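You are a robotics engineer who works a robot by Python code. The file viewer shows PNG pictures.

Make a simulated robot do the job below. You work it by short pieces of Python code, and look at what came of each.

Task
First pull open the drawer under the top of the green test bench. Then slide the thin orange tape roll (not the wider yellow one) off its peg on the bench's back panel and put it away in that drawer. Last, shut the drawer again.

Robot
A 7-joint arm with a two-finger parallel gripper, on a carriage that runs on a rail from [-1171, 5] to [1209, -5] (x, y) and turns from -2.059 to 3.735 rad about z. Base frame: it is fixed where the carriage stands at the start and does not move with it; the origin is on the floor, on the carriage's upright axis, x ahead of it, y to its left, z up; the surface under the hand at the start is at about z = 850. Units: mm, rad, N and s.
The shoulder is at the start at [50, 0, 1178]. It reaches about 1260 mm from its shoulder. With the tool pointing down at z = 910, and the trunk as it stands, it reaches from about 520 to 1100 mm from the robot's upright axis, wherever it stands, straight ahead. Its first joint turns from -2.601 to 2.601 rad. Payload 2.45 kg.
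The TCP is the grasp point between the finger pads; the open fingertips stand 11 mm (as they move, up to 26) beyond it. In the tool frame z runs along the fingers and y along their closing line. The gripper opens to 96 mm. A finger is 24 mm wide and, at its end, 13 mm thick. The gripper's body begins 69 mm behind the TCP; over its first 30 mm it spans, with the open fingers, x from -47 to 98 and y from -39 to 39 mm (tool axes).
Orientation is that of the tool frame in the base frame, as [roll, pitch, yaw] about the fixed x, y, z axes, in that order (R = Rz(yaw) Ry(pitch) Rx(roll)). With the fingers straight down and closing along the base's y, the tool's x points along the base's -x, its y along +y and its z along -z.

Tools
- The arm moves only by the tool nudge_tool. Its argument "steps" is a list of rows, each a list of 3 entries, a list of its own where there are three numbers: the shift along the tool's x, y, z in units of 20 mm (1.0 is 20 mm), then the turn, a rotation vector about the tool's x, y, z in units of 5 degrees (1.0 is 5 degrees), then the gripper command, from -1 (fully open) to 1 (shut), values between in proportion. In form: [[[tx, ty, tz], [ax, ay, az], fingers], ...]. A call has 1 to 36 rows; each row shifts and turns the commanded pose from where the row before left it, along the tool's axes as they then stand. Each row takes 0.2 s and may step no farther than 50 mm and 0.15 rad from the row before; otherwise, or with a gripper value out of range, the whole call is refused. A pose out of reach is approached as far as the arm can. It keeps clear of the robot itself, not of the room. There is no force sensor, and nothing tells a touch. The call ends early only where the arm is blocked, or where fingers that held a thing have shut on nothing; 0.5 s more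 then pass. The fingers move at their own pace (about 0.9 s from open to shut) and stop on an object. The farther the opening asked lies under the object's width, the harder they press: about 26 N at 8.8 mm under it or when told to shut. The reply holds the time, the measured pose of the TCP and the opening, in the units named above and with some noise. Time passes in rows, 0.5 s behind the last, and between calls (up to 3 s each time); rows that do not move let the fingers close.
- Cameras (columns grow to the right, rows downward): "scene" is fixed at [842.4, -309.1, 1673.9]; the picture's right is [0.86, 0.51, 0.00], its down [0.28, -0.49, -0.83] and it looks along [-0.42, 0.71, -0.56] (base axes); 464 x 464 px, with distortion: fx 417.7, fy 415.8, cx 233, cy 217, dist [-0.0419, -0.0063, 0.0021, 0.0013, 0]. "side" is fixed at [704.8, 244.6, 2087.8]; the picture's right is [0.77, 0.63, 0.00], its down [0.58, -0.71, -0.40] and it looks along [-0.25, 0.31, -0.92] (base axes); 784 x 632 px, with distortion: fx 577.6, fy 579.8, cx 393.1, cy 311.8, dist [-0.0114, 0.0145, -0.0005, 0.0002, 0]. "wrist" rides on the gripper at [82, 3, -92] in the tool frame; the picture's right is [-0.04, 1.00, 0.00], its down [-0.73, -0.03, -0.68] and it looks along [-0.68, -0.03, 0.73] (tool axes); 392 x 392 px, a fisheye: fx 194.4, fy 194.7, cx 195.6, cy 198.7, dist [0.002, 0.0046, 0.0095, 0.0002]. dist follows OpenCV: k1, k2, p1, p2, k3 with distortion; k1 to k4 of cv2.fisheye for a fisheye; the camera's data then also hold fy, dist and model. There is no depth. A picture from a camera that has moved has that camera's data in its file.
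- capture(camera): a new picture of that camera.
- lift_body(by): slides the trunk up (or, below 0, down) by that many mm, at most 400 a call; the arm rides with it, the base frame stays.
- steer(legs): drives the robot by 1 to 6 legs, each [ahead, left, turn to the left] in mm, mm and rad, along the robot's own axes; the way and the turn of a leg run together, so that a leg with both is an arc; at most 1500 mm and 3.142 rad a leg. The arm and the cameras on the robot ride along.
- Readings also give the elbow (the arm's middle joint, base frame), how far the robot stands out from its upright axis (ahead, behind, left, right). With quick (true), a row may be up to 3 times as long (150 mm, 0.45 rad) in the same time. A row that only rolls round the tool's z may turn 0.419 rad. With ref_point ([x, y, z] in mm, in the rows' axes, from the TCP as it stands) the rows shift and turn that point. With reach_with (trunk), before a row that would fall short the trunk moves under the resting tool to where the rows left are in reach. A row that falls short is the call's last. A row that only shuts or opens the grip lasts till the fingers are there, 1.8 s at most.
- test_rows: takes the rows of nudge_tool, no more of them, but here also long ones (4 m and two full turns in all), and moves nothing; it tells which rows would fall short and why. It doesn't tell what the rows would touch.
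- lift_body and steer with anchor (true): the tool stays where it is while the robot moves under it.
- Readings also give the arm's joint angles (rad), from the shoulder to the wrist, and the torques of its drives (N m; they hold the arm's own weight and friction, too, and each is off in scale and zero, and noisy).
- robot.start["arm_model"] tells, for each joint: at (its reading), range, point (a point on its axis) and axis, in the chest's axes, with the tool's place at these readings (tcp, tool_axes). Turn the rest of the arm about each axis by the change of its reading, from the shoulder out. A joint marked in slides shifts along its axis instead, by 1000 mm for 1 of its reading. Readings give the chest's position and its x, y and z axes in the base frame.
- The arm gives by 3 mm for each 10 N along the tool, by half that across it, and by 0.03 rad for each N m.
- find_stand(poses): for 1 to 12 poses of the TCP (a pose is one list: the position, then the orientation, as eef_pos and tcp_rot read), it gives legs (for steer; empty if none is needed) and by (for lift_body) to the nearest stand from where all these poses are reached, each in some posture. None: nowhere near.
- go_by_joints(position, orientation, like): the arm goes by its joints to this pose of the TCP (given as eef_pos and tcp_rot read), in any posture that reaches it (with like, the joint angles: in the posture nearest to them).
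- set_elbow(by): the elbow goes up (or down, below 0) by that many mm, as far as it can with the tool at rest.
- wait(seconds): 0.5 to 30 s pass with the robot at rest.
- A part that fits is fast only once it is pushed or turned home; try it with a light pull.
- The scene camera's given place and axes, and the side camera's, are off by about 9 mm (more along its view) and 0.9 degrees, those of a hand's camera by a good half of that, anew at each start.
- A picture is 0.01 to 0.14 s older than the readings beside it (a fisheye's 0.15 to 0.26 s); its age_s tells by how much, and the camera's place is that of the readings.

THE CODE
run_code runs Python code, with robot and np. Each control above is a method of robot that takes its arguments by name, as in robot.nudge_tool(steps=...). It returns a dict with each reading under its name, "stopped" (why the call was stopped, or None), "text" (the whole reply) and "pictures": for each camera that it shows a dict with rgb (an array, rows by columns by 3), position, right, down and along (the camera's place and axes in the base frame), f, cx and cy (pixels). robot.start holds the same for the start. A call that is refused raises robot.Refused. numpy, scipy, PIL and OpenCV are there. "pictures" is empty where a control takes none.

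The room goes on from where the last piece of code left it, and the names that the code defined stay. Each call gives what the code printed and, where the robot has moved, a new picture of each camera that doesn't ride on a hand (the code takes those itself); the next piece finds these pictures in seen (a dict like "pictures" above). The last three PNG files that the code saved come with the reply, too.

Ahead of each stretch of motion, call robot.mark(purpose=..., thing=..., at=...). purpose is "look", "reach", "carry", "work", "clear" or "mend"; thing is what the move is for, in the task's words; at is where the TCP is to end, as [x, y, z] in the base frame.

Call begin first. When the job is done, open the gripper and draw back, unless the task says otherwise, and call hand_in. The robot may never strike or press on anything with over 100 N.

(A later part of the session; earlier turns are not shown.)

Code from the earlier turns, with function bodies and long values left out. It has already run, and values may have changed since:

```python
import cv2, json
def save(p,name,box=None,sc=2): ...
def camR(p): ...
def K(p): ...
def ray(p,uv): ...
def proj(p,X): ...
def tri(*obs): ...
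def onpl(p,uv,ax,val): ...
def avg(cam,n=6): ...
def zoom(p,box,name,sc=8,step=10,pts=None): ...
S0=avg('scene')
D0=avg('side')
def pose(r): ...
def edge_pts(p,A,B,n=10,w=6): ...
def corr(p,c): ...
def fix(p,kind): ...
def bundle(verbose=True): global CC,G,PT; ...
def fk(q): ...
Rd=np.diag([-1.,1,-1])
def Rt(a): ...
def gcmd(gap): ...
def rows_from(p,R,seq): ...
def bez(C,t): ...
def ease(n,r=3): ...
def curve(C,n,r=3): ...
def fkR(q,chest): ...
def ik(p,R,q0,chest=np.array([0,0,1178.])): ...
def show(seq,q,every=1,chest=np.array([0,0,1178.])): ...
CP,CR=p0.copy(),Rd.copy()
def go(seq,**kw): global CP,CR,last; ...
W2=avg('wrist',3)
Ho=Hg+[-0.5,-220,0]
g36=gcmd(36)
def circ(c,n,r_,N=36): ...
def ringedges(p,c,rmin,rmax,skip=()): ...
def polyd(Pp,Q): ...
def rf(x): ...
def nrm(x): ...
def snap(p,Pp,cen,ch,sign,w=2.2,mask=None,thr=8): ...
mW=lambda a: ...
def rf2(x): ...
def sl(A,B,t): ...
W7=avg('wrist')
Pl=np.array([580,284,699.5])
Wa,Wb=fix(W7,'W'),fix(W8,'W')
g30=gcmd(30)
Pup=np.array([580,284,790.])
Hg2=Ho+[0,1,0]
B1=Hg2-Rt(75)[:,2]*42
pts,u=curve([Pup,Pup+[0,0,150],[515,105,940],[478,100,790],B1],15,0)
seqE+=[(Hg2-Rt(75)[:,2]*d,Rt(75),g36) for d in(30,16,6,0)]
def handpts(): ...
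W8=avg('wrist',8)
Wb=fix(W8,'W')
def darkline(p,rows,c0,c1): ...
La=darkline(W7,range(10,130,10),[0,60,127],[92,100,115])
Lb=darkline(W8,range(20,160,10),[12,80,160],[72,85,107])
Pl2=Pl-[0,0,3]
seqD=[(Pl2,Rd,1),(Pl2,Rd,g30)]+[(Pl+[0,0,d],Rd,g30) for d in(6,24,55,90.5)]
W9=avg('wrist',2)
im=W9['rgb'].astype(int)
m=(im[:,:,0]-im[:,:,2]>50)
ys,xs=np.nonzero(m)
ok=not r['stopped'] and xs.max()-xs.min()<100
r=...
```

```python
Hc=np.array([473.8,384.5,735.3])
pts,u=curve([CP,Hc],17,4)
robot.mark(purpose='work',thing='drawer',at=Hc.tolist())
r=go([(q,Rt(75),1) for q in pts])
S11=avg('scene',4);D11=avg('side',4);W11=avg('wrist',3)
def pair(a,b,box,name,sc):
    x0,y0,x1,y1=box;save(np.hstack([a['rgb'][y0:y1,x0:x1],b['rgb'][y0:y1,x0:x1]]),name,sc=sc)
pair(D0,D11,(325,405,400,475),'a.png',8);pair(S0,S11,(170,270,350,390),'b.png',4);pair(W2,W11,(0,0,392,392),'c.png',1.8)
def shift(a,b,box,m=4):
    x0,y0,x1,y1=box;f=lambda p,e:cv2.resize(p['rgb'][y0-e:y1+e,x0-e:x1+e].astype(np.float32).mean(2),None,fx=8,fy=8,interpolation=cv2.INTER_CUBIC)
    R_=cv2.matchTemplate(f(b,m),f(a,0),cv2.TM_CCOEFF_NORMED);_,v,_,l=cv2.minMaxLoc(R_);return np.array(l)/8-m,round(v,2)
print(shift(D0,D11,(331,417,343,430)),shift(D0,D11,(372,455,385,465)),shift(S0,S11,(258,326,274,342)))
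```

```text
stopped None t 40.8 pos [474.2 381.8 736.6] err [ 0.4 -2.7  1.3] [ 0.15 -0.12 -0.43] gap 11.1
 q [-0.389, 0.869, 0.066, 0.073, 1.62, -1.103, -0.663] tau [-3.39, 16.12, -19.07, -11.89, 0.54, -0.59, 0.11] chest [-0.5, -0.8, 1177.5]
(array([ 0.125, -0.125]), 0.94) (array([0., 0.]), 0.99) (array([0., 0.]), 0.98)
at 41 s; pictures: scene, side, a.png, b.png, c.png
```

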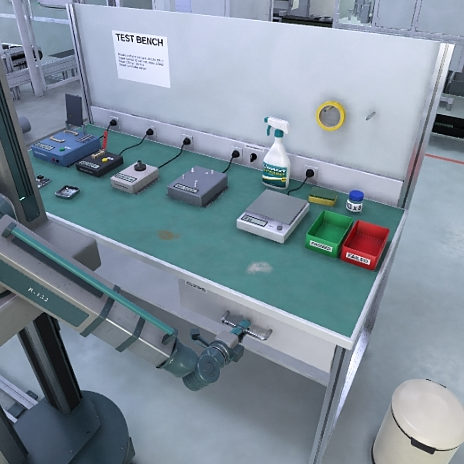

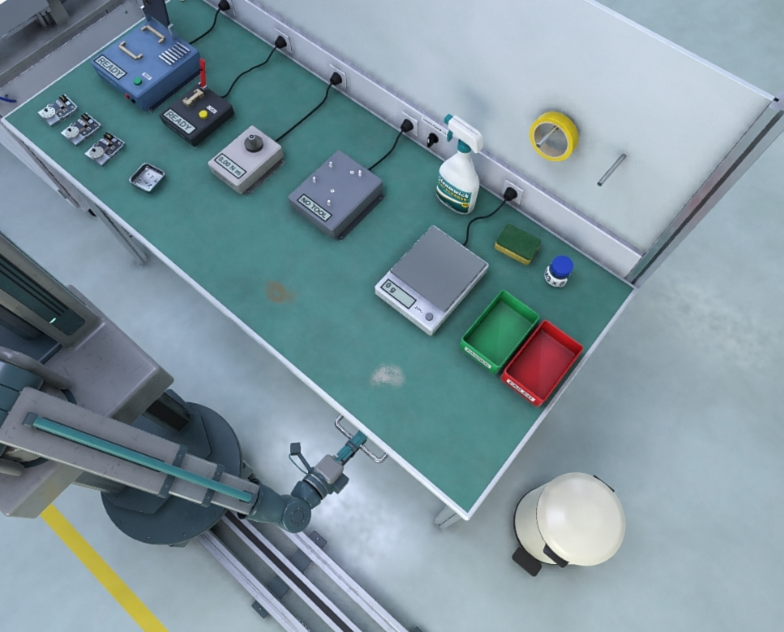

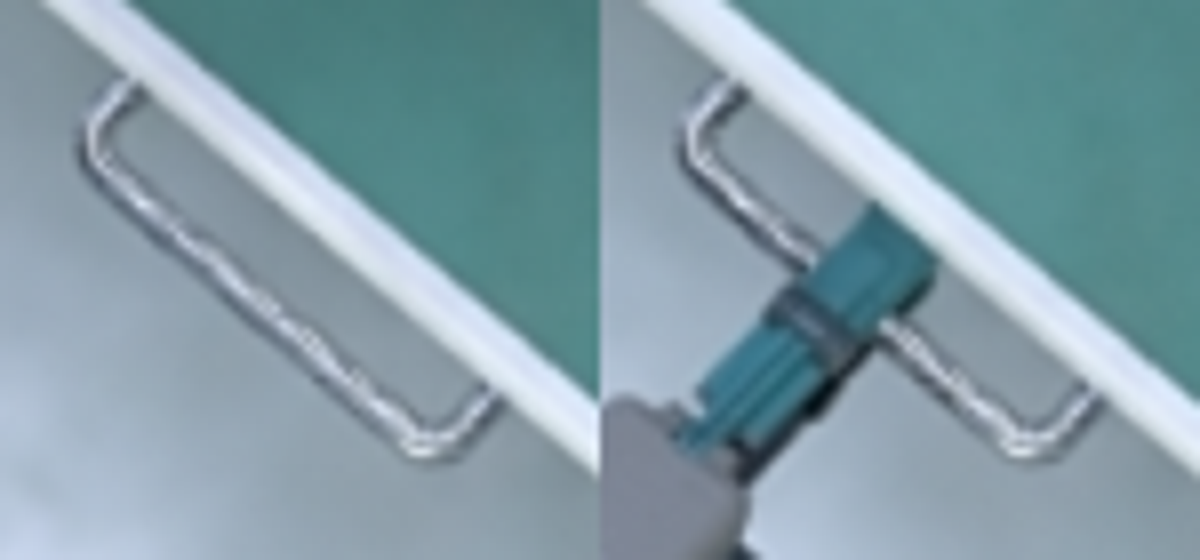

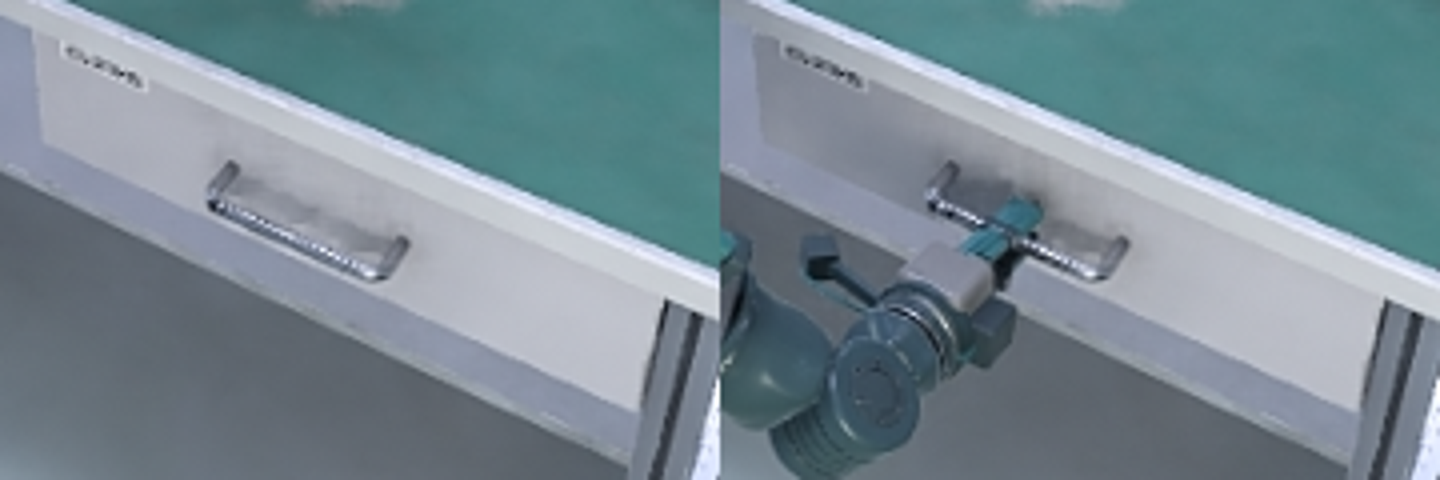

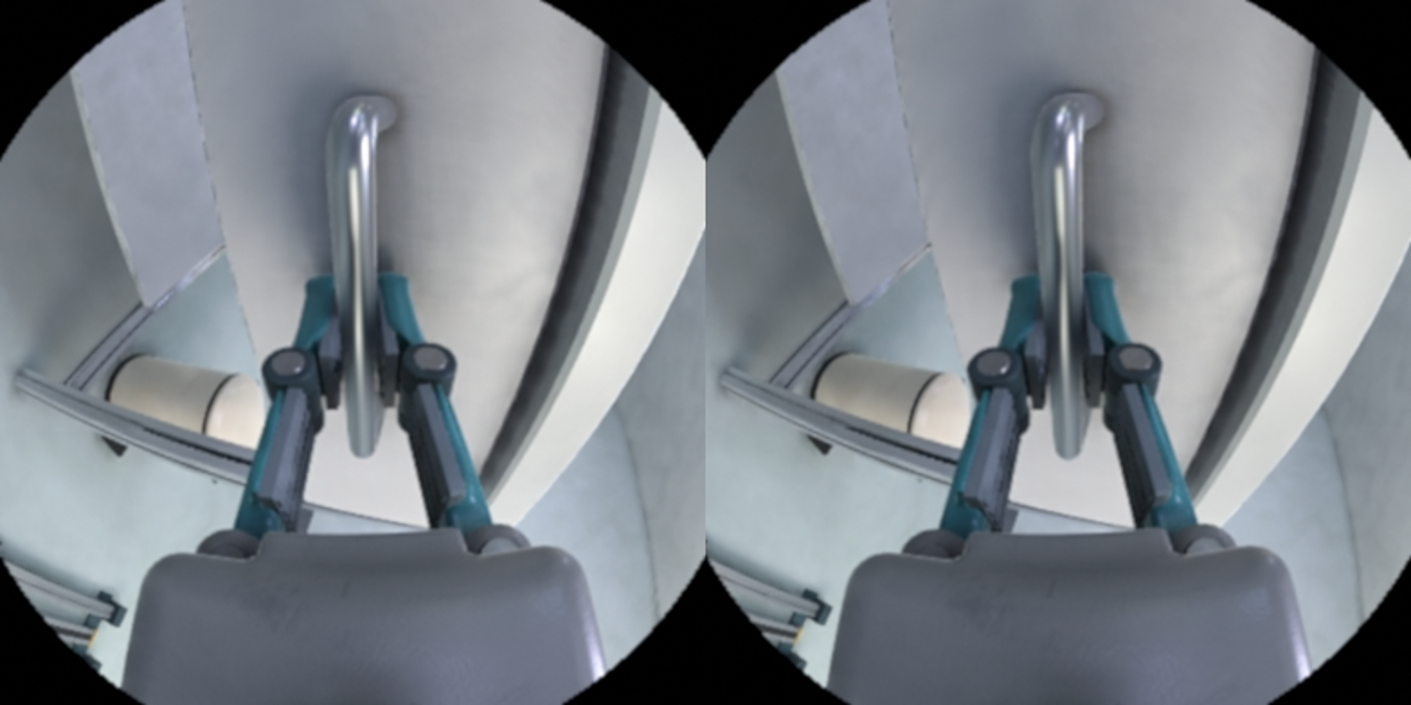

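```python
Pe=Hc-Rt(75)[:,2]*140
pts,u=curve([CP,Pe],8,2)
robot.mark(purpose='clear',thing='drawer handle',at=Pe.tolist())
r=go([(Hc,Rt(75),g36)]+[(q,Rt(75),gcmd(36+60*min(1,x*1.2))) for q,x in zip(pts,u)])
S12=avg('scene',4);D12=avg('side',4)
print(shift(D0,D12,(331,417,343,430)),shift(D0,D12,(372,455,385,465)),shift(S0,S12,(258,326,274,342)))
pair(D0,D12,(280,90,660,530),'a.png',2)
```

```text
stopped None t 43.5 pos [474.  251.  772.2] err [0.2 1.7 0.7] [ 0.32 -0.23  0.09] gap 95.5
 q [-0.096, 0.883, 0.042, 0.049, 1.428, -1.335, -0.661] tau [-0.56, 15.55, -24.55, -16.31, 0.83, -0.98, 0.14] chest [-0.1, 0.3, 1177.8]
(array([ 0.125, -0.125]), 0.95) (array([0., 0.]), 0.99) (array([0., 0.]), 0.99)
at 44 s; pictures: scene, side, a.png
```

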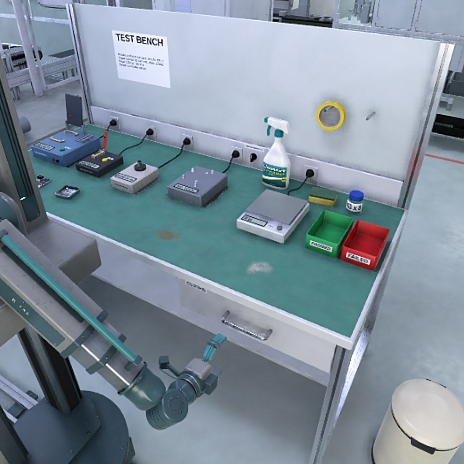

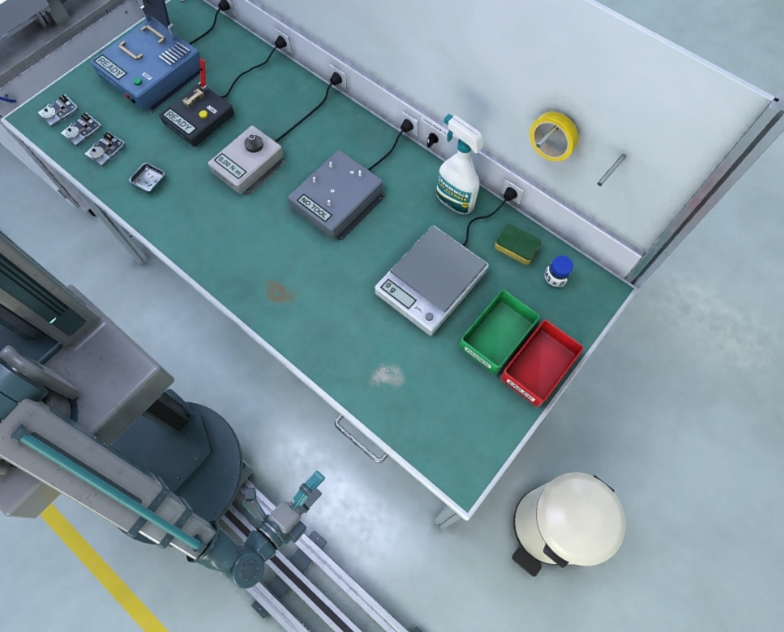

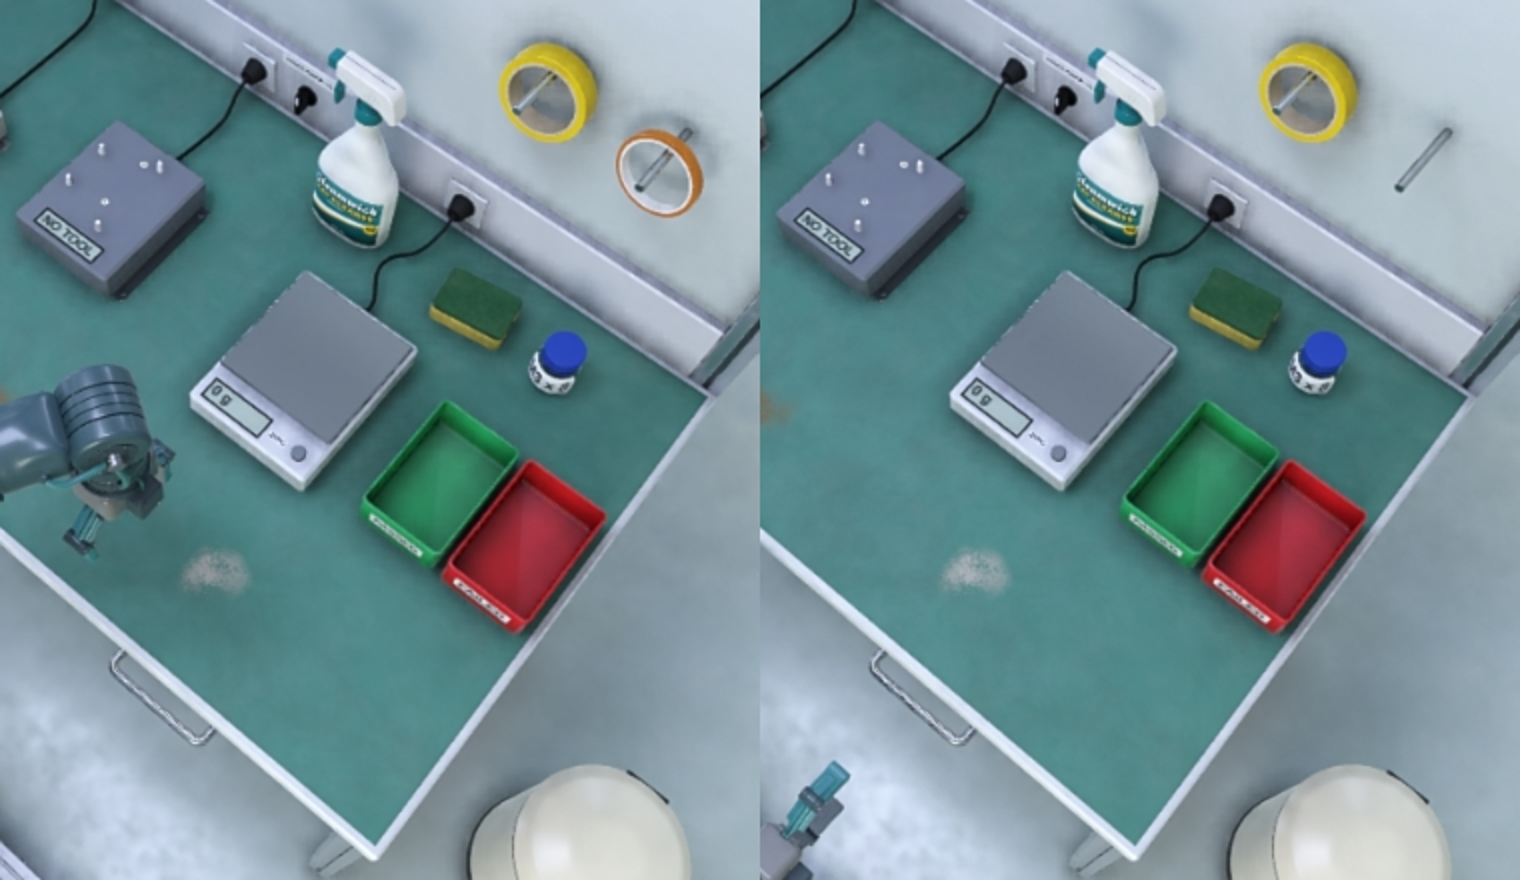

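Request:
hand_in()

```text
Handed in.
```

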